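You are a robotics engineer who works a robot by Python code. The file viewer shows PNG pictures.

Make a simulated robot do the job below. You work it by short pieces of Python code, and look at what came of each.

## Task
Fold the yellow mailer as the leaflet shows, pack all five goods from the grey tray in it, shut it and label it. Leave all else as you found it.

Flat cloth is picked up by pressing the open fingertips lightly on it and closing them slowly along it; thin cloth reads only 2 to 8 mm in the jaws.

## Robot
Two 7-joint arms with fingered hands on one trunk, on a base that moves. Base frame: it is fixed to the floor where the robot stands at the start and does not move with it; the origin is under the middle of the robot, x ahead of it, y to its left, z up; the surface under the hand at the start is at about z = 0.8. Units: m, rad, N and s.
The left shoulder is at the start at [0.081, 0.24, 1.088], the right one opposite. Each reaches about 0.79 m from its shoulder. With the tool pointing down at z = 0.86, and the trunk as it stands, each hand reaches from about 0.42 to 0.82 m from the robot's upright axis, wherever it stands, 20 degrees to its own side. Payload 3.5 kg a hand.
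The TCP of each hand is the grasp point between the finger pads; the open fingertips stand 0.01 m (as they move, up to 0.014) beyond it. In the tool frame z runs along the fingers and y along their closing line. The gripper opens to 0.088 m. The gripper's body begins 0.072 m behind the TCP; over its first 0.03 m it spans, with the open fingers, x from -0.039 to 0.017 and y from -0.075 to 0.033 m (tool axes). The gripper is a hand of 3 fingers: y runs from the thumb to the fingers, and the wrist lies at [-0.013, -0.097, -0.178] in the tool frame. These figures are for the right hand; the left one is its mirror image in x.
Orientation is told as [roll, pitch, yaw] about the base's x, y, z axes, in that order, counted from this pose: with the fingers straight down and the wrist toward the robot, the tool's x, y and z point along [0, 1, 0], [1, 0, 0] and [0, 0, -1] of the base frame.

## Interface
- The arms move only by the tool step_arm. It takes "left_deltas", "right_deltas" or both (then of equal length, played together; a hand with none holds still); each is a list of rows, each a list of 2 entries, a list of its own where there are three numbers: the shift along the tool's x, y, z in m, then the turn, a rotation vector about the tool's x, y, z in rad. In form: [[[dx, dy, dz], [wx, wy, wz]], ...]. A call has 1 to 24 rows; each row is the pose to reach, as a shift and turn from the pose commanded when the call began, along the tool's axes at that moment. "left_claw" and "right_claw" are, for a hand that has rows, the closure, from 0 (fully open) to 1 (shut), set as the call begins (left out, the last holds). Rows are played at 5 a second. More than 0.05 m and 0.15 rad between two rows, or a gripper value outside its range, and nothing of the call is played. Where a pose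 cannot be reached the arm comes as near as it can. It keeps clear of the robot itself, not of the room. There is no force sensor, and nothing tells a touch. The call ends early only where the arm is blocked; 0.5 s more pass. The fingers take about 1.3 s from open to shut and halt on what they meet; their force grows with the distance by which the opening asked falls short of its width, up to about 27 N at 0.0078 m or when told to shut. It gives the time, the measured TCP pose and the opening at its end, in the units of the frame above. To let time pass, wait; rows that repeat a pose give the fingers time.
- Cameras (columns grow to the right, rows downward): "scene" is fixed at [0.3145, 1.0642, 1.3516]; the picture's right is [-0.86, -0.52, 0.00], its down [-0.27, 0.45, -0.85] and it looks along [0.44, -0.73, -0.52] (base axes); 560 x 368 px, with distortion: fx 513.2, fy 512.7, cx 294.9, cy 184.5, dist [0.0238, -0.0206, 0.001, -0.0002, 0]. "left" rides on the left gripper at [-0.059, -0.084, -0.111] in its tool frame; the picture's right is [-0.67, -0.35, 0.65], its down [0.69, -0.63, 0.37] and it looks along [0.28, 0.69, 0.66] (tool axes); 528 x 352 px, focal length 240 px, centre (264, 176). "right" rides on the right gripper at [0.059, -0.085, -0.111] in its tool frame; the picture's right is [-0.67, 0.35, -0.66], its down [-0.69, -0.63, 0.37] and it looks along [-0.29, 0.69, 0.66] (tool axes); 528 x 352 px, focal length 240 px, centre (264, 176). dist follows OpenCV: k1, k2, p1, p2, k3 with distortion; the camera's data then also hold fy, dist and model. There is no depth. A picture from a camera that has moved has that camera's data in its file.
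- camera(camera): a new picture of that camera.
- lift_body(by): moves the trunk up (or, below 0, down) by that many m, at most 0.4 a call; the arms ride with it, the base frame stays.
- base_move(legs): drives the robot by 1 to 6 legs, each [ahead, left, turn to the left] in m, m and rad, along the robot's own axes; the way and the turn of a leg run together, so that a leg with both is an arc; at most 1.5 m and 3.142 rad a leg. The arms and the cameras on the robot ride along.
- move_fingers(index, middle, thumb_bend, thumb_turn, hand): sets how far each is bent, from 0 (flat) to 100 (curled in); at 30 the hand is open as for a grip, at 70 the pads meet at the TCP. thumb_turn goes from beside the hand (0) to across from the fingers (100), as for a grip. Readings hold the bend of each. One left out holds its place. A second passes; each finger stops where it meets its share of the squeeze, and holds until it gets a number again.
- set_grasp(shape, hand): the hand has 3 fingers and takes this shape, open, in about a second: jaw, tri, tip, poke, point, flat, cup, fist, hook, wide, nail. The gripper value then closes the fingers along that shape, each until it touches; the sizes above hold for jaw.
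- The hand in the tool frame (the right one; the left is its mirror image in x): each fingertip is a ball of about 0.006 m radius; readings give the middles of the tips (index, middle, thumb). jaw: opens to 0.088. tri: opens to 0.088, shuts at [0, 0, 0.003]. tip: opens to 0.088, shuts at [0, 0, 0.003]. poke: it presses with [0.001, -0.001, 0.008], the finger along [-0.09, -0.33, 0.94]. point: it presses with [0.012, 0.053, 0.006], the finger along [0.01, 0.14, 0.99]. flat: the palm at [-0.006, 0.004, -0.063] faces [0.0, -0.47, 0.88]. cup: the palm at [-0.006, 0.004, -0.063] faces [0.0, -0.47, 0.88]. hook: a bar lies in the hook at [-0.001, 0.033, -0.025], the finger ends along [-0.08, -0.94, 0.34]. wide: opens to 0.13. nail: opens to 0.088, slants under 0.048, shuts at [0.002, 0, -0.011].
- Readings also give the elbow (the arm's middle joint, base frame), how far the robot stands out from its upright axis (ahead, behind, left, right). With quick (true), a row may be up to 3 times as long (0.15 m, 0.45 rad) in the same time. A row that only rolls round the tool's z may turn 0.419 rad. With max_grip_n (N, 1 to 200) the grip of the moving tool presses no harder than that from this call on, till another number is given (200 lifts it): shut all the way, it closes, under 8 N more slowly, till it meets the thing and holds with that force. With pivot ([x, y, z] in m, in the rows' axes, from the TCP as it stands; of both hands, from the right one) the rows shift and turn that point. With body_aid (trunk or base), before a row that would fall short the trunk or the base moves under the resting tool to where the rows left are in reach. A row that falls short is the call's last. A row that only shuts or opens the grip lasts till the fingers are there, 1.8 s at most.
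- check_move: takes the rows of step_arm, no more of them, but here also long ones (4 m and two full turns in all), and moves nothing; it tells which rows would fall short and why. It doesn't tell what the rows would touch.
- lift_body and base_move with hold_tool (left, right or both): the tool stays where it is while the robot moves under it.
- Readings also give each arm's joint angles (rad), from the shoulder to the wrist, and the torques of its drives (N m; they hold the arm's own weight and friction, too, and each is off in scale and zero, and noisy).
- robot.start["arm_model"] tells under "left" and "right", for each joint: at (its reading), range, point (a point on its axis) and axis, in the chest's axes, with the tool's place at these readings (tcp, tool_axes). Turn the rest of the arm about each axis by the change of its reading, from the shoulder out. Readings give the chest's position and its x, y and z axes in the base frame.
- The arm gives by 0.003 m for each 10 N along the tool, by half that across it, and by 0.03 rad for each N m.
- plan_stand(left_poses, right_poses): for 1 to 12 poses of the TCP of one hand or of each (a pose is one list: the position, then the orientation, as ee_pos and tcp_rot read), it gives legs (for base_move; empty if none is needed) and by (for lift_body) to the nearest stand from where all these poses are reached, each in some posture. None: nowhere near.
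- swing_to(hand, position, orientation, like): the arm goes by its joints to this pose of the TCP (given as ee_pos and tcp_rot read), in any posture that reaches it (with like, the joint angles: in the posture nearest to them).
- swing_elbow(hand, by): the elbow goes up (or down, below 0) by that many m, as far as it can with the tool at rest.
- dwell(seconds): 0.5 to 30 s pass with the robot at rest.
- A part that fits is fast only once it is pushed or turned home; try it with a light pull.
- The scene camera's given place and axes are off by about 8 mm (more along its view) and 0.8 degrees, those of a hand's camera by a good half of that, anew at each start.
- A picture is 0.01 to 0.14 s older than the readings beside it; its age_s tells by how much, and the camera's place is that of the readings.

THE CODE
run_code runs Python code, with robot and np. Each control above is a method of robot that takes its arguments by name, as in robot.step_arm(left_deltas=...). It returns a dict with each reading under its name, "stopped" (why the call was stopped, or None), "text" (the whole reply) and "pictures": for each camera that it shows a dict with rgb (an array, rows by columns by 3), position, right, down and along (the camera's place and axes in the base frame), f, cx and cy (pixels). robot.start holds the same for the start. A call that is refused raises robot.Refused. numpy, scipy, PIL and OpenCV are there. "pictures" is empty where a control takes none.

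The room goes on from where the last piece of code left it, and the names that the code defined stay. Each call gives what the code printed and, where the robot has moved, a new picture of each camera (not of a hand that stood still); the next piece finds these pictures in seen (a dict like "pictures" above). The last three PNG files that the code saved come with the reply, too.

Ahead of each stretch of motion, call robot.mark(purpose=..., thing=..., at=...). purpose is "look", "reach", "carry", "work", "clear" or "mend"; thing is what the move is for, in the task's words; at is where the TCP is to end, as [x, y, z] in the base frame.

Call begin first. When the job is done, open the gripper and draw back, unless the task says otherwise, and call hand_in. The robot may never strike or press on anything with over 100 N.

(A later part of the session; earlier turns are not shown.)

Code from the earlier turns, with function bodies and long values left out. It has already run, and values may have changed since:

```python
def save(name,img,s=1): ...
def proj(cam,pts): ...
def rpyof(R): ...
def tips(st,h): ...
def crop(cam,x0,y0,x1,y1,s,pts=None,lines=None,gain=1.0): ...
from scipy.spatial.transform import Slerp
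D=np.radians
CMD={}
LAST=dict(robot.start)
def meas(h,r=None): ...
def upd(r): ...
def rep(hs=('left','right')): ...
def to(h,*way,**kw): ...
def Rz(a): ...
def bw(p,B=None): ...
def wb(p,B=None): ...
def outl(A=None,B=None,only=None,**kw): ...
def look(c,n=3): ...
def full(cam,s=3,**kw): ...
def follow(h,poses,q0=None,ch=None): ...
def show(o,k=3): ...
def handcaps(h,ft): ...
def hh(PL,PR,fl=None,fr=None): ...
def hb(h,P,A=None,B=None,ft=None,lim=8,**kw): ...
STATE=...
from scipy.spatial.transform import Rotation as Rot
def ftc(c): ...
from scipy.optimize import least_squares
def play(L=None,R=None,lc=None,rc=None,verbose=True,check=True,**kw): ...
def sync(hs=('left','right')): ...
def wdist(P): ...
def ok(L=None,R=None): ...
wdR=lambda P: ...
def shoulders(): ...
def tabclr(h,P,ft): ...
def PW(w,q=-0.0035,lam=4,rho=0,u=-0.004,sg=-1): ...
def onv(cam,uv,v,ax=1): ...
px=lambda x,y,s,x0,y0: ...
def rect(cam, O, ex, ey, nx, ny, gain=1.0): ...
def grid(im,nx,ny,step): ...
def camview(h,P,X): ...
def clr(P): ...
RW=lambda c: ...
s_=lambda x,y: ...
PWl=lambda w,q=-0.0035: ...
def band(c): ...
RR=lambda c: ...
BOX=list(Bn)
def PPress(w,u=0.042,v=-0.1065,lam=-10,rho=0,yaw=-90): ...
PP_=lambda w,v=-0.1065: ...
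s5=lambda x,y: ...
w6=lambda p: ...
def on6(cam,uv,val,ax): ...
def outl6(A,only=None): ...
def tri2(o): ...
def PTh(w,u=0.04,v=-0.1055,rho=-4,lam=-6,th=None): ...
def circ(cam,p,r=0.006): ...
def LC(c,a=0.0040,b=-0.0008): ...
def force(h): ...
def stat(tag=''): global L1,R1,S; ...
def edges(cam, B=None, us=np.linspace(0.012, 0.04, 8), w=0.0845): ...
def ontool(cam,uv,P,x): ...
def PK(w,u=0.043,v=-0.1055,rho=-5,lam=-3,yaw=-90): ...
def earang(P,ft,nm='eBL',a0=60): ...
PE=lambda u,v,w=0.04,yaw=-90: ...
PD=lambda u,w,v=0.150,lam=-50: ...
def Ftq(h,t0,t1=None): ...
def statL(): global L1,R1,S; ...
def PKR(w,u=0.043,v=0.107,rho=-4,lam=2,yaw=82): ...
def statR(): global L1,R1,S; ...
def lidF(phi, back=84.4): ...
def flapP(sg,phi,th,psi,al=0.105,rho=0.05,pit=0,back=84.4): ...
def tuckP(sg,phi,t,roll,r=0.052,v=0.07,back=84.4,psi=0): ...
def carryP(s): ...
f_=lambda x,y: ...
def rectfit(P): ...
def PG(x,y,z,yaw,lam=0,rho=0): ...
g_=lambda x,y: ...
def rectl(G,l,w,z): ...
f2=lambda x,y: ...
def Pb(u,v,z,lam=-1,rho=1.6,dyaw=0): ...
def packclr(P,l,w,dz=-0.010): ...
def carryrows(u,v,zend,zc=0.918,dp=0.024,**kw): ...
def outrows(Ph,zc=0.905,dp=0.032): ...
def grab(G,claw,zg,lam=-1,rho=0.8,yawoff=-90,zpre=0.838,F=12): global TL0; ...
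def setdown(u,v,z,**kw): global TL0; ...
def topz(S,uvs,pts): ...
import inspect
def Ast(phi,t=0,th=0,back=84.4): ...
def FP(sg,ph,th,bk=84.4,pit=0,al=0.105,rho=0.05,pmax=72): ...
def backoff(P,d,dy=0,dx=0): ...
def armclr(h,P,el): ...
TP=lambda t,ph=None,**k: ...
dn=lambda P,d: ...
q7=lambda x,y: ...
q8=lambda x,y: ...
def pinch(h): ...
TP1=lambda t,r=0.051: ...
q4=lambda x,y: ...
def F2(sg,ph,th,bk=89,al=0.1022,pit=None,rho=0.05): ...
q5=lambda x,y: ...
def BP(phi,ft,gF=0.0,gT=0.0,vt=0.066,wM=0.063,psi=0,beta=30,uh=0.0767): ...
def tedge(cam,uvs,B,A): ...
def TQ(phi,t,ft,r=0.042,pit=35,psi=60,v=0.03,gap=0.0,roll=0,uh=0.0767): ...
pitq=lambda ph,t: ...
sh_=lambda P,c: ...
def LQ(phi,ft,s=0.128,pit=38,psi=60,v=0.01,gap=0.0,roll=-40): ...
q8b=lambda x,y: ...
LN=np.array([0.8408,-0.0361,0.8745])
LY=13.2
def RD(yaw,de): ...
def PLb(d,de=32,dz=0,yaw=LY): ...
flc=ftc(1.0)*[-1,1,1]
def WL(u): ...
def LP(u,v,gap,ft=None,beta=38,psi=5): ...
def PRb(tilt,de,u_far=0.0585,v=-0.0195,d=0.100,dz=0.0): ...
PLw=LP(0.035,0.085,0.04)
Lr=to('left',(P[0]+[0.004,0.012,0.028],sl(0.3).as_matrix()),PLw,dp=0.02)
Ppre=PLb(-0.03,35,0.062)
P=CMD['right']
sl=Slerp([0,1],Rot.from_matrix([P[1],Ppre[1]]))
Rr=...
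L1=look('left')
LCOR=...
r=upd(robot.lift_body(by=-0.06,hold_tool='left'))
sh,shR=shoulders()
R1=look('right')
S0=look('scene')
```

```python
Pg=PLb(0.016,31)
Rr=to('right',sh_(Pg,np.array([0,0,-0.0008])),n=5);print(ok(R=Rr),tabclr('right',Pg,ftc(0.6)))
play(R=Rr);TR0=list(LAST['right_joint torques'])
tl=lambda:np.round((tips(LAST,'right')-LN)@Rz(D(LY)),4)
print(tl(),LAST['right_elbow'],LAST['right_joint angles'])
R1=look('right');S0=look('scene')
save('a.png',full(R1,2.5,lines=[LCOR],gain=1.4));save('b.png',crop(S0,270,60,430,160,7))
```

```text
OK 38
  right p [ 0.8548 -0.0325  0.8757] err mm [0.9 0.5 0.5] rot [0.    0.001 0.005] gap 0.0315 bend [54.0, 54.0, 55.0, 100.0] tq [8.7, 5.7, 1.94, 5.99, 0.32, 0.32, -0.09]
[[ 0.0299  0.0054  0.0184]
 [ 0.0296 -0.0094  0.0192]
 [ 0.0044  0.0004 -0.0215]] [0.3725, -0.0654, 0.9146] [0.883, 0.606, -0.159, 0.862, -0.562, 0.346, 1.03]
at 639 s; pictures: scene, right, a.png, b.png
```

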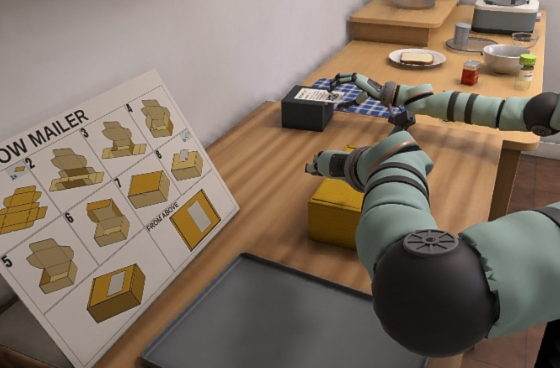

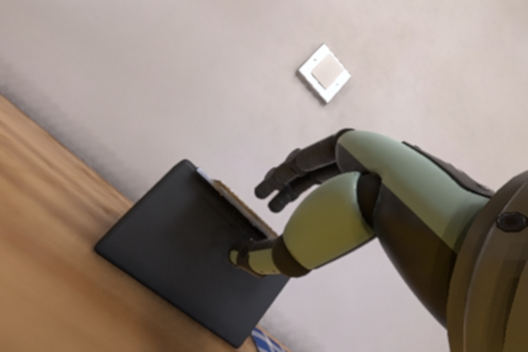

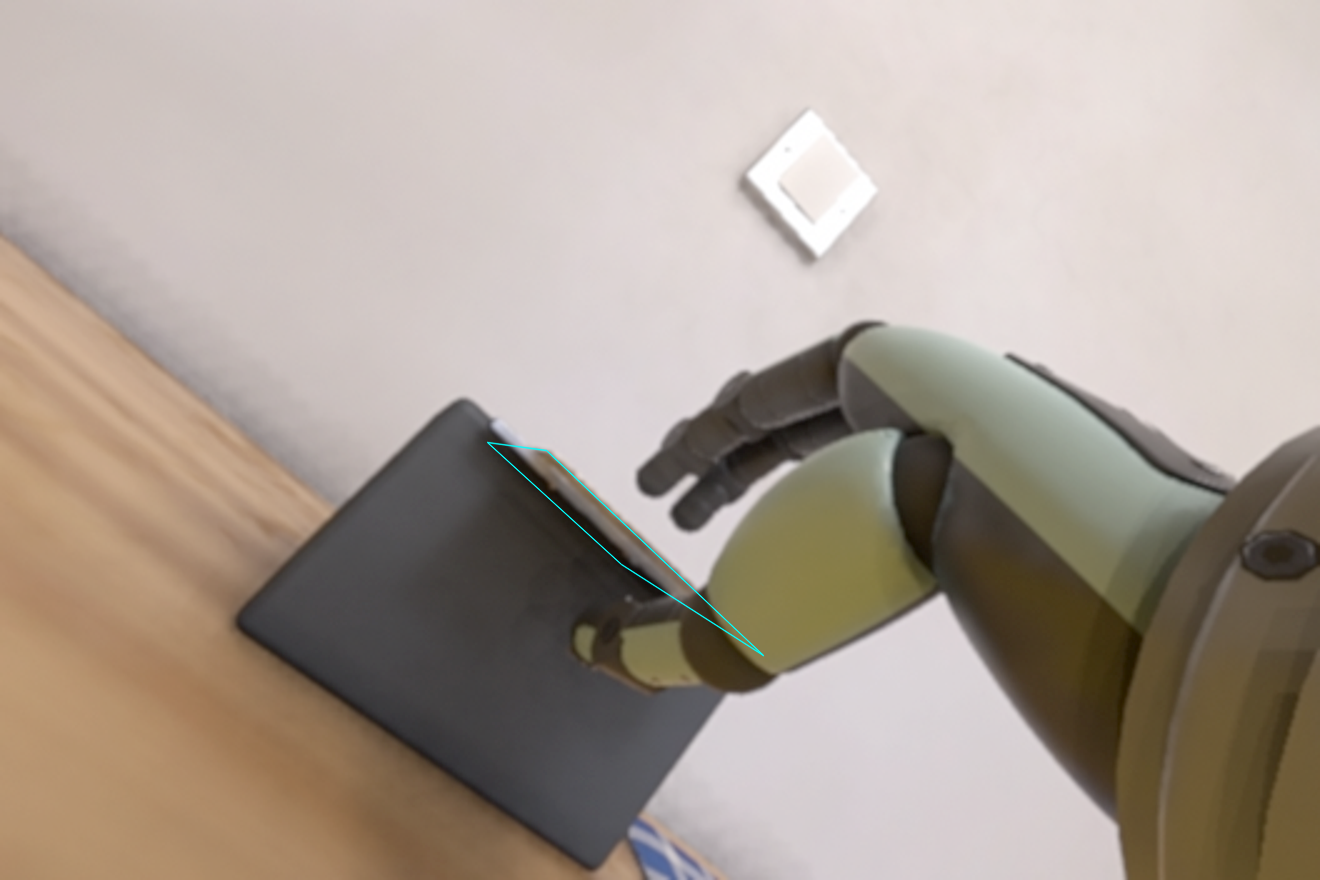

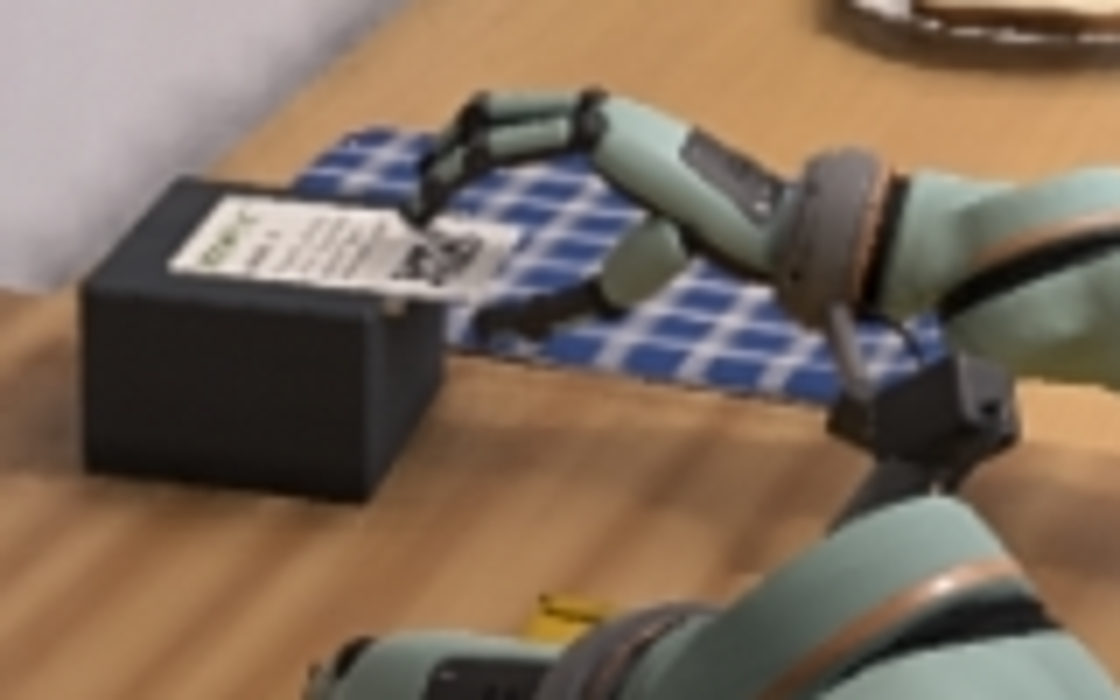

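```python
play([CMD['left']]*3,[CMD['right']]*3,lc=1.0,rc=1.0,max_grip_n=10)
print(tl(),Ftq('right',TR0)[0],LAST['left_fingertips'])
R1=look('right');S0=look('scene')
save('a.png',full(R1,2.5,gain=1.4));save('b.png',crop(S0,270,60,430,160,7))
```

```text
left p [0.6266 0.3959 0.9335] err mm [-0.2  0.5 -1.6] rot [0. 0. 0.] gap 0.0 bend [71.0, 72.0, 70.0, 100.0] tq [10.49, 5.4, 6.8, 0.22, -0.3, 0.06, 0.09]
  right p [ 0.8544 -0.0324  0.877 ] err mm [0.5 0.6 1.8] rot [-0.    -0.006  0.006] gap 0.0014 bend [70.0, 68.0, 72.0, 100.0] tq [5.45, 4.1, 0.12, 3.53, 0.02, -0.02, -0.06]
[[ 0.0195  0.0063  0.0061]
 [ 0.0209 -0.0086  0.0069]
 [ 0.0132  0.0008 -0.0024]] [-1.1 -0.5  5.9] [[-0.0056, 0.0014, 0.0022], [0.0082, 0.0013, 0.0026], [0.001, -0.0021, 0.002]]
at 642 s; pictures: scene, right, left, a.png, b.png
```

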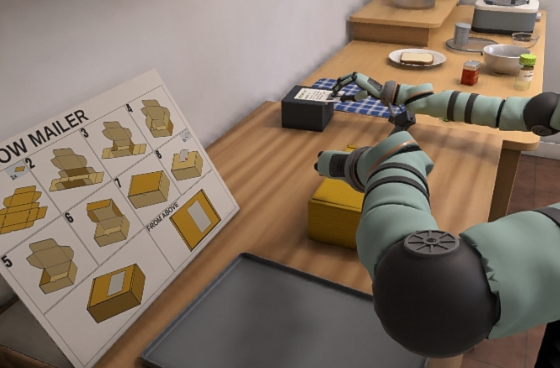

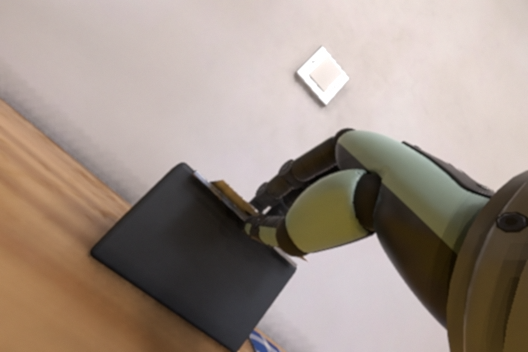

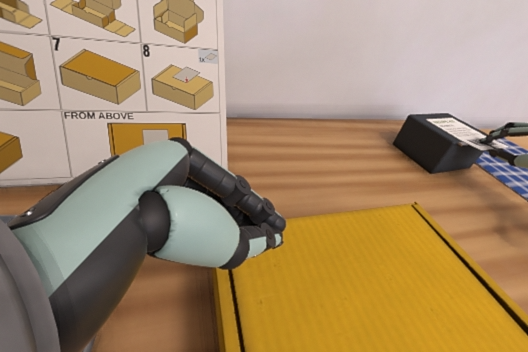

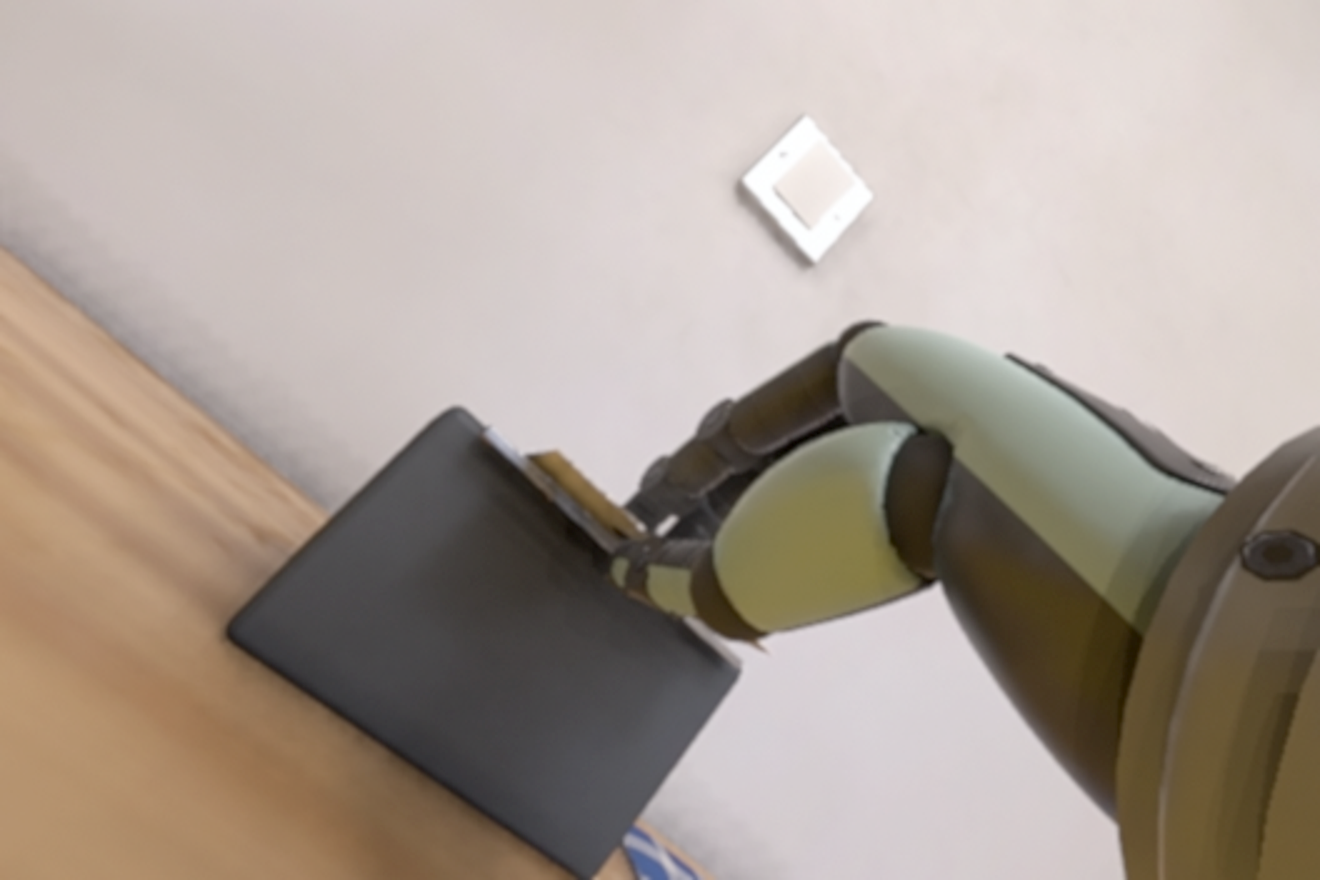

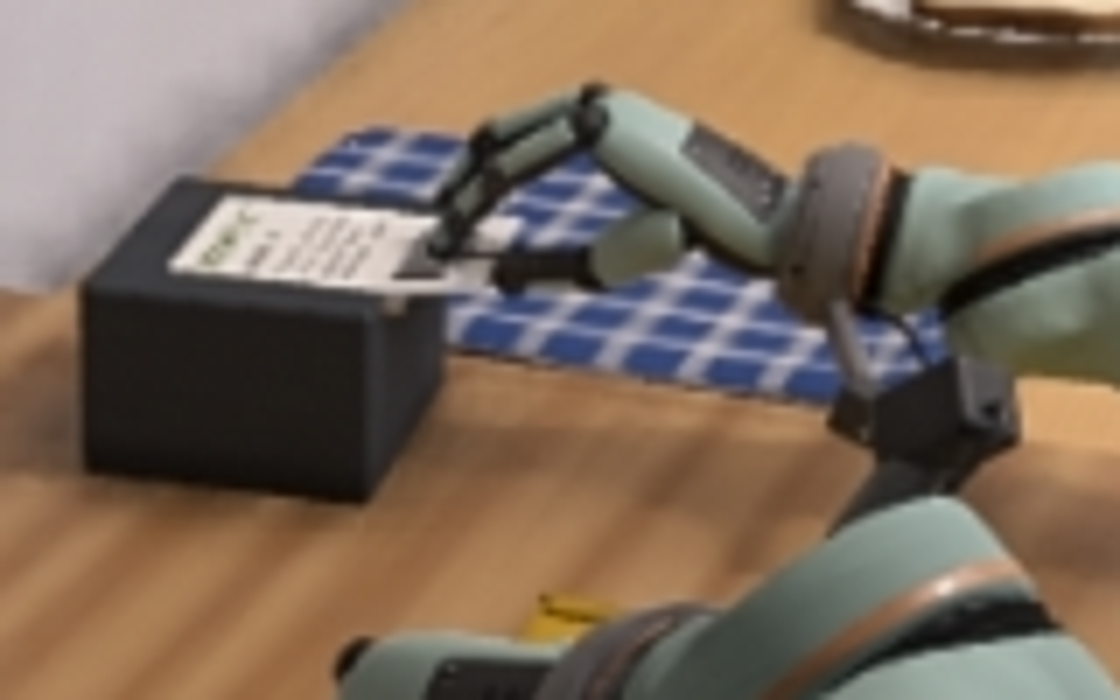

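```python
robot.mark(purpose='work',thing='label: peel it off the stand',at=list(PLb(0.035,31,0.07)[0]))
play(R=[PLb(0.016+a,31,b) for a,b in ((0.0005,0.004),(0.002,0.010),(0.004,0.017),(0.006,0.024))])
print(tl(),Ftq('right',TR0)[0])
R1=look('right');S0=look('scene');L1=look('left')
save('a.png',full(R1,2.5,gain=1.4));save('b.png',crop(S0,270,60,400,140,9));save('c.png',crop(L1,380,80,528,190,7))
```

```text
right p [ 0.861  -0.0311  0.8989] err mm [ 1.3  0.6 -1.1] rot [-0.002  0.     0.002] gap 0.0008 bend [71.0, 70.0, 72.0, 100.0] tq [8.34, 6.04, 2.12, 6.16, 0.31, 0.24, -0.06]
[[ 0.0253  0.0054  0.0263]
 [ 0.027  -0.0084  0.0264]
 [ 0.0195  0.0002  0.0198]] [ 1.7  0.2 -0.3]
at 643 s; pictures: scene, right, a.png, b.png, c.png
```

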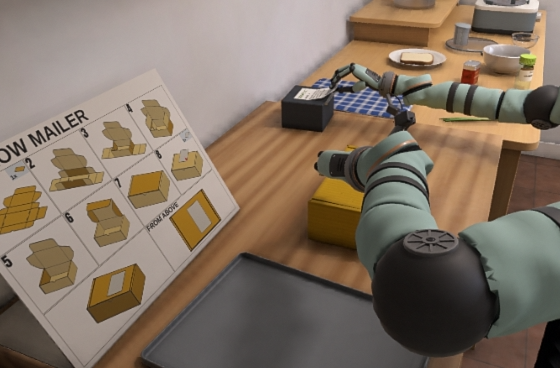

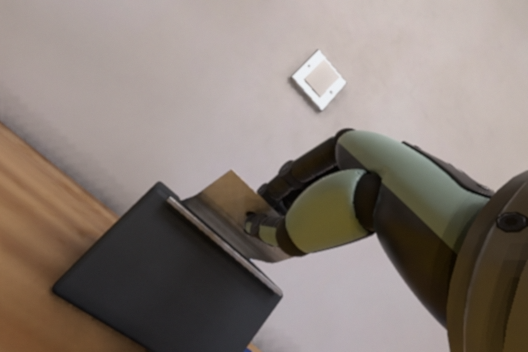

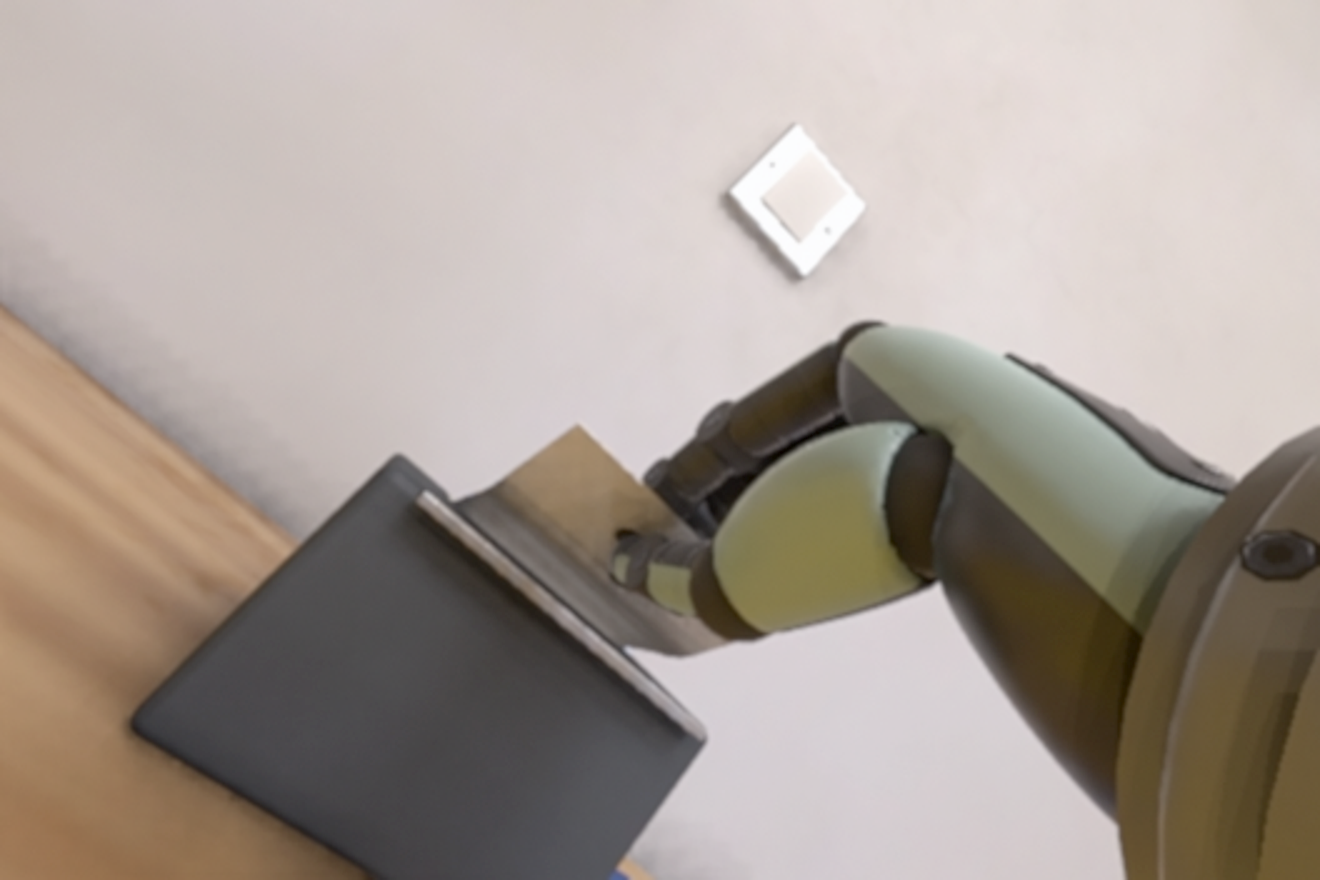

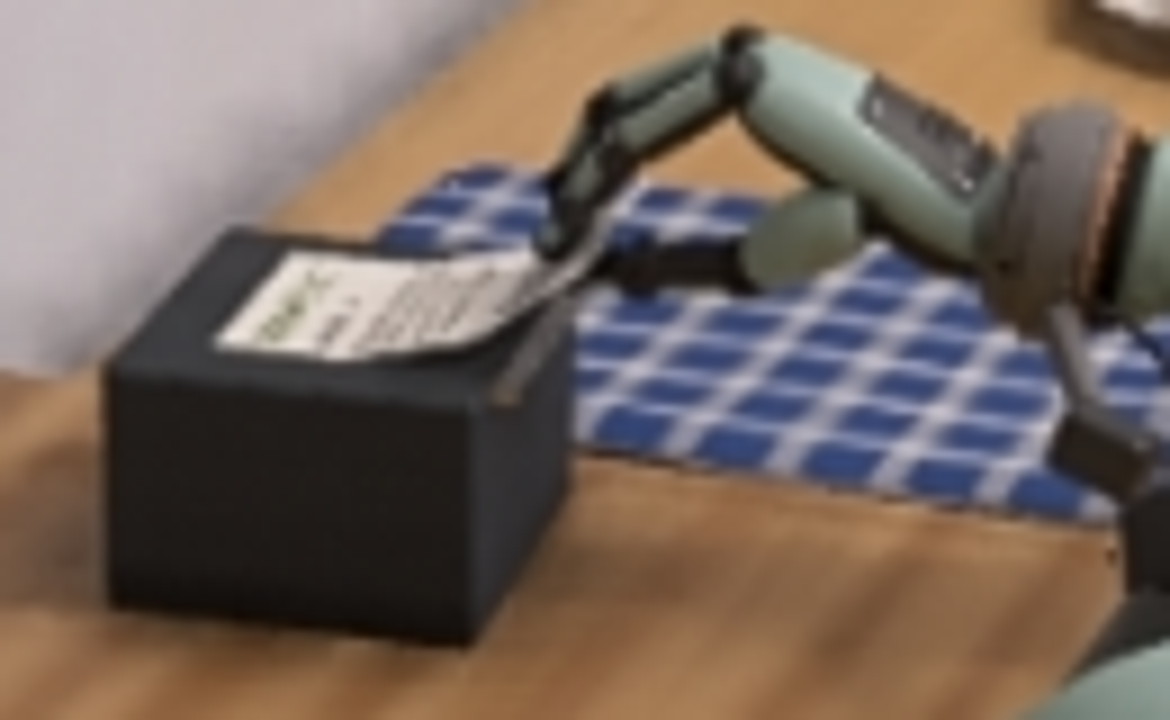

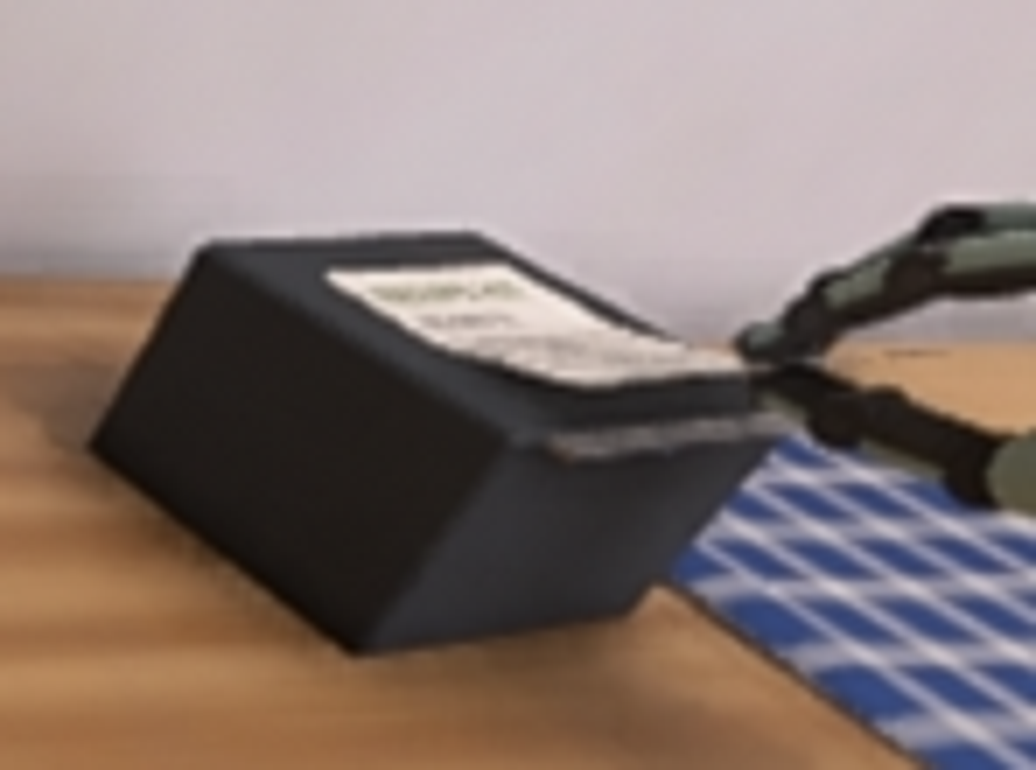

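```python
play(R=[PLb(a,de,b) for a,b,de in ((0.025,0.034,31),(0.029,0.046,30),(0.033,0.058,28),(0.036,0.070,25),(0.036,0.082,21),(0.032,0.094,16),(0.024,0.104,12))])
print(tl(),Ftq('right',TR0)[0],LAST['right_joint angles'])
R1=look('right');S0=look('scene');L1=look('left')
save('a.png',full(R1,2.5,gain=1.4));save('b.png',crop(S0,270,30,410,140,8));save('c.png',crop(L1,380,60,528,190,7))
```

```text
right p [ 0.8614 -0.0313  0.9785] err mm [ 0.1 -0.  -0.6] rot [-0.003 -0.002  0.002] gap 0.0009 bend [71.0, 71.0, 72.0, 100.0] tq [9.22, 5.08, 1.14, 7.27, 0.32, 0.29, -0.08]
[[ 0.0254  0.0038  0.1073]
 [ 0.0243 -0.0101  0.1075]
 [ 0.0215 -0.      0.0992]] [-0.8 -1.8 -0.8] [0.948, 0.508, 0.101, 0.862, -0.534, 0.565, 0.716]
at 645 s; pictures: scene, right, a.png, b.png, c.png
```

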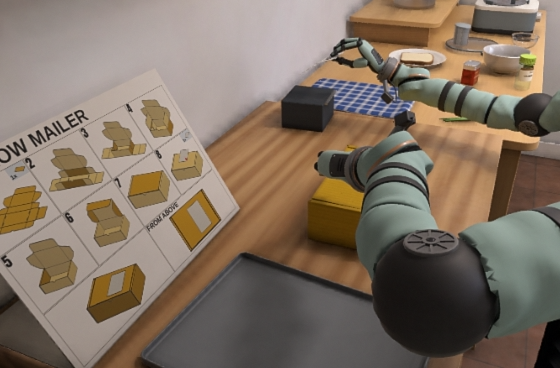

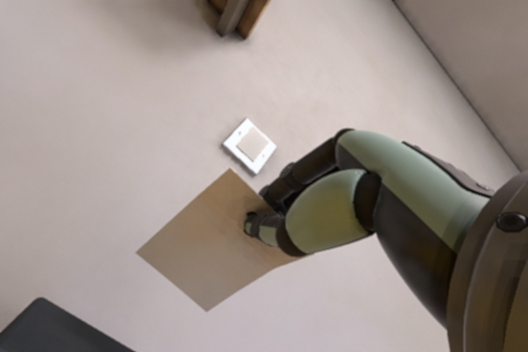

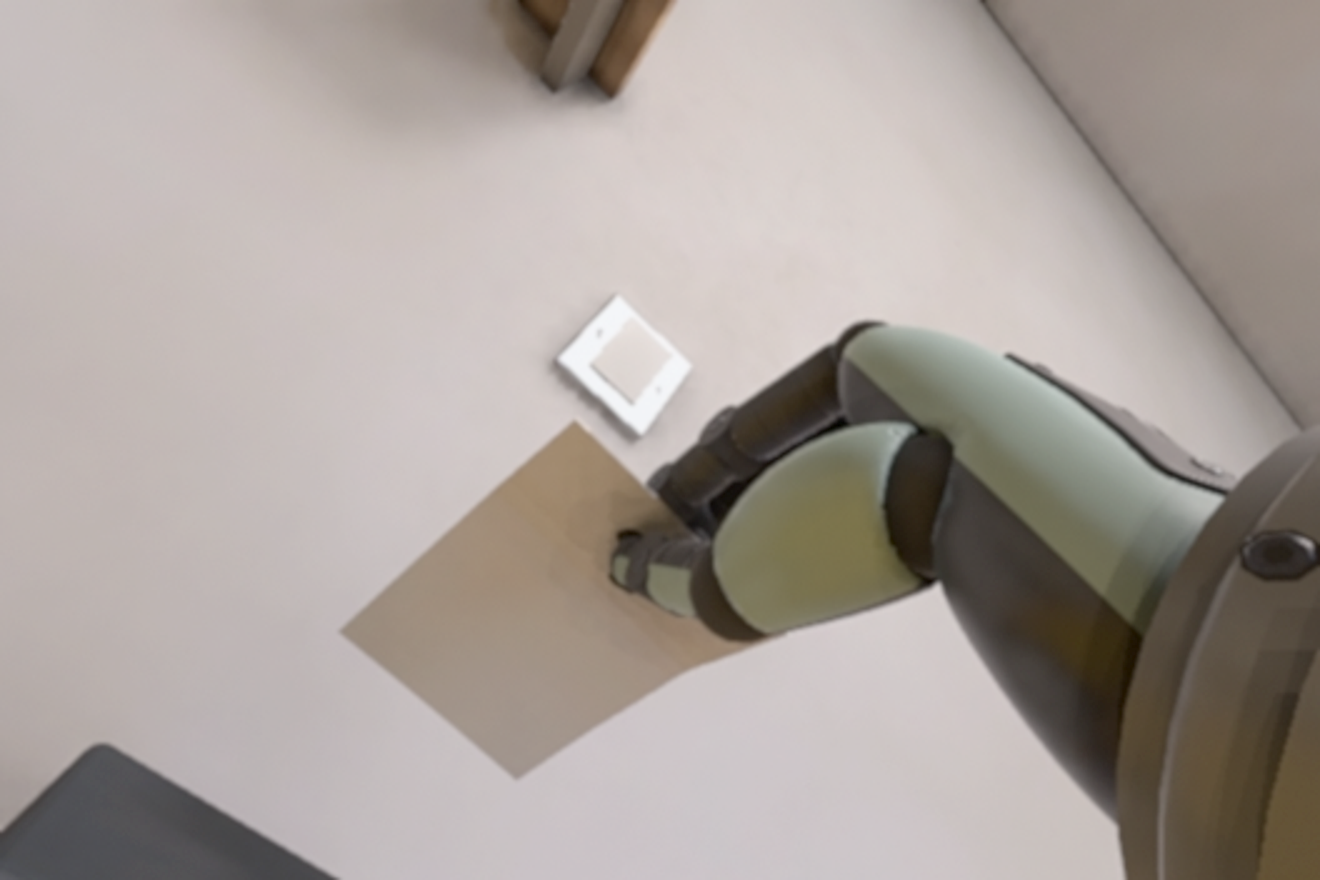

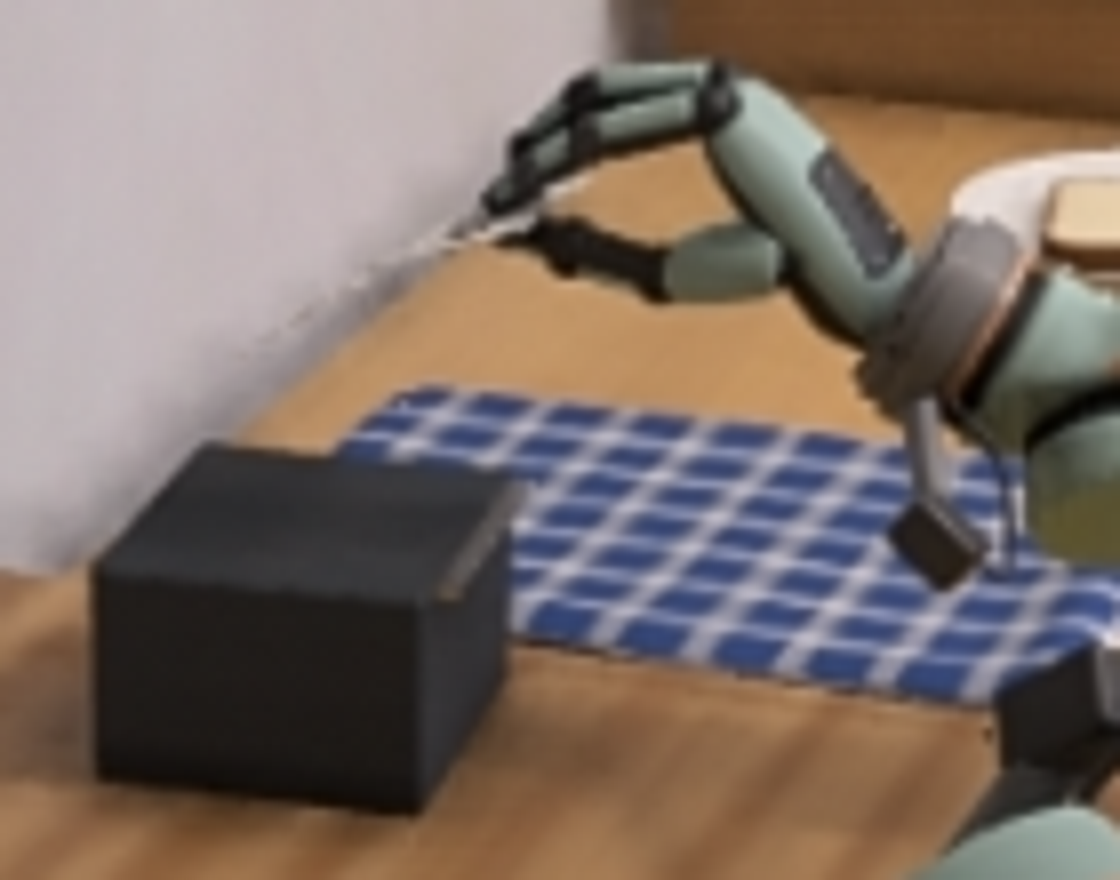

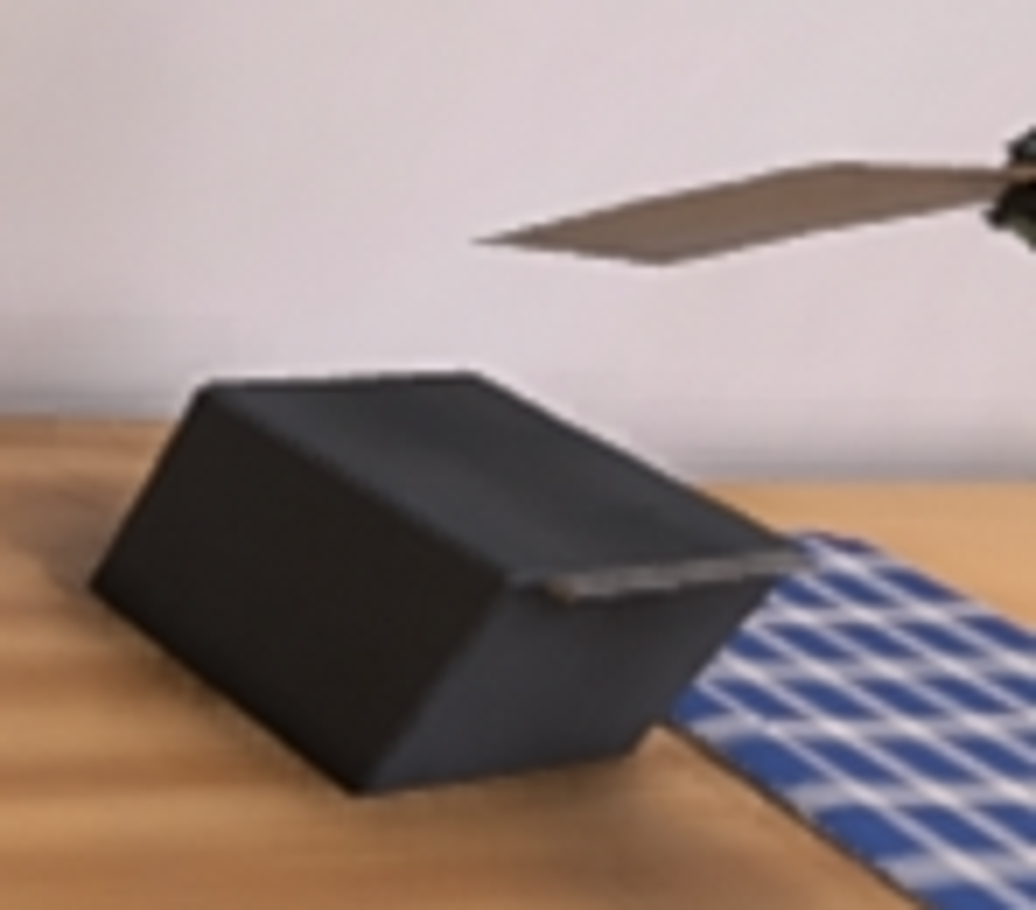

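```python
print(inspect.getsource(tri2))
q7b=lambda x,y:px(x,y,7,380,60)
cs={}
for nme,a,b in (('farL',(341,631),(470,241)),('farR',(517,779),(662,265)),('nearL',(575,421),(835,162))):
    cs[nme]=tri2(R1,g_(*a),L1,q7b(*b));print(nme,cs[nme])
```

```text
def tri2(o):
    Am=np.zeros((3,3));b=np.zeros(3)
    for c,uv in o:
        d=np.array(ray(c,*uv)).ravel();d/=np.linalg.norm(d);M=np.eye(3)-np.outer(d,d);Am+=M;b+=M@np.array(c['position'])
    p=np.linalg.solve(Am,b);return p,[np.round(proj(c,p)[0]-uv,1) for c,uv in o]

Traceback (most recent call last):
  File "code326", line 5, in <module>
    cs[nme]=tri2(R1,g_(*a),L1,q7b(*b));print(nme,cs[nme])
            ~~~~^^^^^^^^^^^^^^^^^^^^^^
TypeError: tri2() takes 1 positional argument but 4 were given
at 645 s; pictures: none, as the robot has not moved
```

```python
Pm=meas('right')
for nme,a,b in (('farL',(341,631),(470,241)),('farR',(517,779),(662,265)),('nearL',(575,421),(835,162))):
    p,res=tri2([(R1,g_(*a)),(L1,q7b(*b))]);cs[nme]=p;print(nme,np.round(p,4),res,'tool',np.round((p-Pm[0])@Pm[1],4),'lab frame rel TCP',np.round((p-Pm[0])@Rz(D(LY)),4))
print(np.linalg.norm(cs['farL']-cs['farR']),np.linalg.norm(cs['farL']-cs['nearL']))
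# rigid fit from the right camera alone
def labfit(obs,P,x0=None,Ll=0.116,Wl=0.076):
    def cor(x):
        R=Rot.from_rotvec(x[3:6]).as_matrix();loc={'nearL':[Wl/2,0,0],'nearR':[-Wl/2,0,0],'farL':[Wl/2,0,Ll],'farR':[-Wl/2,0,Ll]}
        return {k:P[0]+P[1]@(x[:3]+R@np.array(v)) for k,v in loc.items()}
    f=lambda x:np.concatenate([proj(c,cor(x)[k])[0]-uv for c,k,uv in obs])
    s=least_squares(f,[0,0.004,-0.015,0.4,0,0] if x0 is None else x0,x_scale=[.01]*3+[.1]*3);print(np.round(s.x[:3],4),np.round(np.degrees(s.x[3:]),1),np.round(s.fun,1));return s.x,cor(s.x)
x,c4=labfit([(R1,'farL',g_(341,631)),(R1,'farR',g_(517,779)),(R1,'nearL',g_(575,421)),(R1,'nearR',g_(790,634)),(L1,'farL',q7b(470,241)),(L1,'farR',q7b(662,265)),(L1,'nearL',q7b(835,162))],Pm)
print({k:np.round((p-Pm[0])@Rz(D(LY)),4) for k,p in c4.items()})
```

```text
farL [0.937  0.0215 0.9285] [array([ 0.1, -0.1]), array([-0.1,  0.1])] tool [ 0.0342 -0.0311  0.0942] lab frame rel TCP [ 0.0856  0.0342 -0.05  ]
farR [ 0.9482 -0.0524  0.9237] [array([ 0.4, -0.4]), array([-0.2,  0.2])] tool [-0.0403 -0.0373  0.0893] lab frame rel TCP [ 0.0797 -0.0403 -0.0548]
nearL [0.8634 0.0097 0.9835] [array([-17.9,   7.5]), array([11.1, -4.9])] tool [0.0395 0.0074 0.0101] lab frame rel TCP [0.0113 0.0395 0.005 ]
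0.07492345915325116 0.09260498262749105
[ 0.0014  0.0016 -0.0082] [16.7 -6.   6.5] [ 3.   3.6  1.4  1.5 -7.4  1.8 -6.6 -1.  -4.1 -2.6 -2.5 -1.5 21.7 -2. ]
{'nearL': array([-0.0025,  0.039 ,  0.0057]), 'nearR': array([-0.0128, -0.0361,  0.0008]), 'farL': array([ 0.0986,  0.0289, -0.0502]), 'farR': array([ 0.0883, -0.0462, -0.0552])}
at 645 s; pictures: none, as the robot has not moved
```

```python
FLt=(cs['farL']-Pm[0])@Pm[1];FRt=(cs['farR']-Pm[0])@Pm[1]
def PLab(de,h,uE=0.058,vE=-0.0195):
    R=RD(np.degrees(BOX[2]),de);e=R@(FLt-FRt);e/=np.linalg.norm(e);t=Rz(BOX[2])[:,1];a=np.cross(e,t);R=Rot.from_rotvec(a/np.linalg.norm(a)*np.arcsin(np.linalg.norm(a))).as_matrix()@R
    return (bw((uE,vE,WL(uE)+h))-R@(FLt+FRt)/2,R)
Ph=PLab(14,0.018);P=CMD['right'];sl=Slerp([0,1],Rot.from_matrix([P[1],Ph[1]]));print(Ph[0],wb(Ph[0]),np.round(rpyof(Ph[1]),3))
Rr=to('right',(np.array([0.76,0.02,0.985]),sl(0.25).as_matrix()),(np.array([0.63,0.17,0.975]),sl(0.75).as_matrix()),Ph,dp=0.036)
print(len(Rr),ok(R=Rr+[PLab(14,0),PRb(14,31)]));o=follow('right',Rr+[PLab(14,0),PRb(14,31)]);show(o,3)
print([armclr('right',a,x[3]) for a,x in zip(Rr+[PLab(14,0),PRb(14,31)],o)],[tabclr('right',a,ftc(1.0)) for a in Rr+[PLab(14,0),PRb(14,31)]])
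print([hb('right',a,STATE,lim=20) for a in Rr+[PLab(14,0)]],[hh(CMD['left'],a)[0] for a in Rr])
print([round(min((a[0]+a[1]@FLt)[2],(a[0]+a[1]@FRt)[2]),3) for a in Rr])
```

```text
[0.5922 0.2852 0.9527] [-0.0228 -0.0196  0.1527] [-0.259 -1.316  0.499]
14 OK
   0 [ 0.84  0.5   0.09  1.07 -0.52  0.44  0.8 ] e0.000 m0.90 [ 0.37 -0.05  0.9 ]
   3 [ 0.57  0.5   0.03  1.58 -0.48  0.13  0.93] e0.000 m0.90 [ 0.3  -0.06  0.85]
   6 [ 0.39  0.42 -0.07  1.95 -0.48 -0.12  0.94] e0.000 m0.57 [ 0.24 -0.05  0.82]
   9 [ 0.29  0.24 -0.25  2.13 -0.59 -0.27  0.87] e0.000 m0.38 [0.21 0.   0.8 ]
   12 [ 0.23  0.01 -0.42  2.1  -0.91 -0.27  0.89] e0.000 m0.41 [0.18 0.08 0.79]
   15 [ 0.22  0.03 -0.61  2.14 -0.7  -0.78  0.96] e0.000 m0.37 [0.18 0.07 0.79]
[46, 38, 36, 37, 40, 42, 46, 49, 53, 54, 55, 55, 52, 50, 37, 69] [84, 86, 88, 89, 89, 89, 88, 87, 85, 83, 79, 74, 69, 63, 45, 67]
[{}, {}, {}, {}, {}, {}, {}, {}, {}, {}, {}, {}, {}, {}, {}] [362, 348, 334, 318, 301, 283, 265, 248, 230, 202, 174, 146, 119, 95]
[np.float64(0.926), np.float64(0.928), np.float64(0.929), np.float64(0.93), np.float64(0.929), np.float64(0.928), np.float64(0.927), np.float64(0.924), np.float64(0.922), np.float64(0.919), np.float64(0.915), np.float64(0.909), np.float64(0.903), np.float64(0.897)]
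at 645 s; pictures: scene
```

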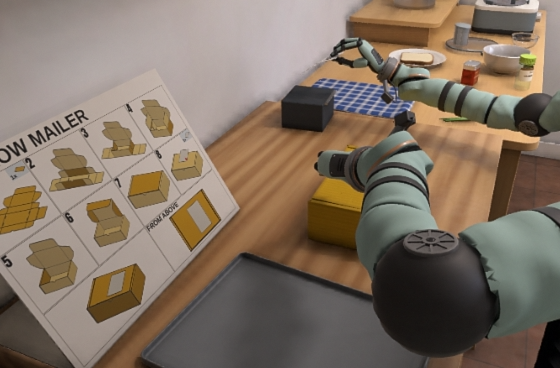

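```python
Ph=PLab(16,0.016);sl=Slerp([0,1],Rot.from_matrix([P[1],Ph[1]]))
Rr=to('right',(np.array([0.76,0.02,0.987]),sl(0.25).as_matrix()),(np.array([0.63,0.17,0.985]),sl(0.7).as_matrix()),(Ph[0]+[0.004,-0.03,0.016],sl(0.95).as_matrix()),Ph,dp=0.036)
robot.mark(purpose='carry',thing='label',at=list(PRb(14,31)[0]))
play(R=Rr);print(LAST['right_elbow'],LAST['right_joint angles']);TR0=list(LAST['right_joint torques'])
R1=look('right');S0=look('scene');L1=look('left')
tgt=lambda B=None:bw([[a,b,WL(a)] for a,b in ((0.058,0.018),(0.058,-0.057),(-0.058,-0.057),(-0.058,0.018),(0.058,0.018))],B)
ln=outl(STATE,only=['lid','pL','pR'])+[tgt()]
save('a.png',full(R1,2.5,gain=1.3,lines=ln));save('b.png',full(L1,2.5,lines=ln));save('c.png',crop(S0,290,130,430,265,7))
```

```text
right p [0.594  0.2866 0.9526] err mm [-0.1  1.1 -0.9] rot [ 0.    -0.004  0.002] gap 0.0014 bend [71.0, 71.0, 69.0, 100.0] tq [2.24, -2.64, -0.74, 7.49, 0.13, 0.32, -0.07]
[0.1798, 0.0913, 0.79] [0.227, -0.03, -0.476, 2.089, -0.902, -0.326, 0.86]
at 649 s; pictures: scene, right, a.png, b.png, c.png
```

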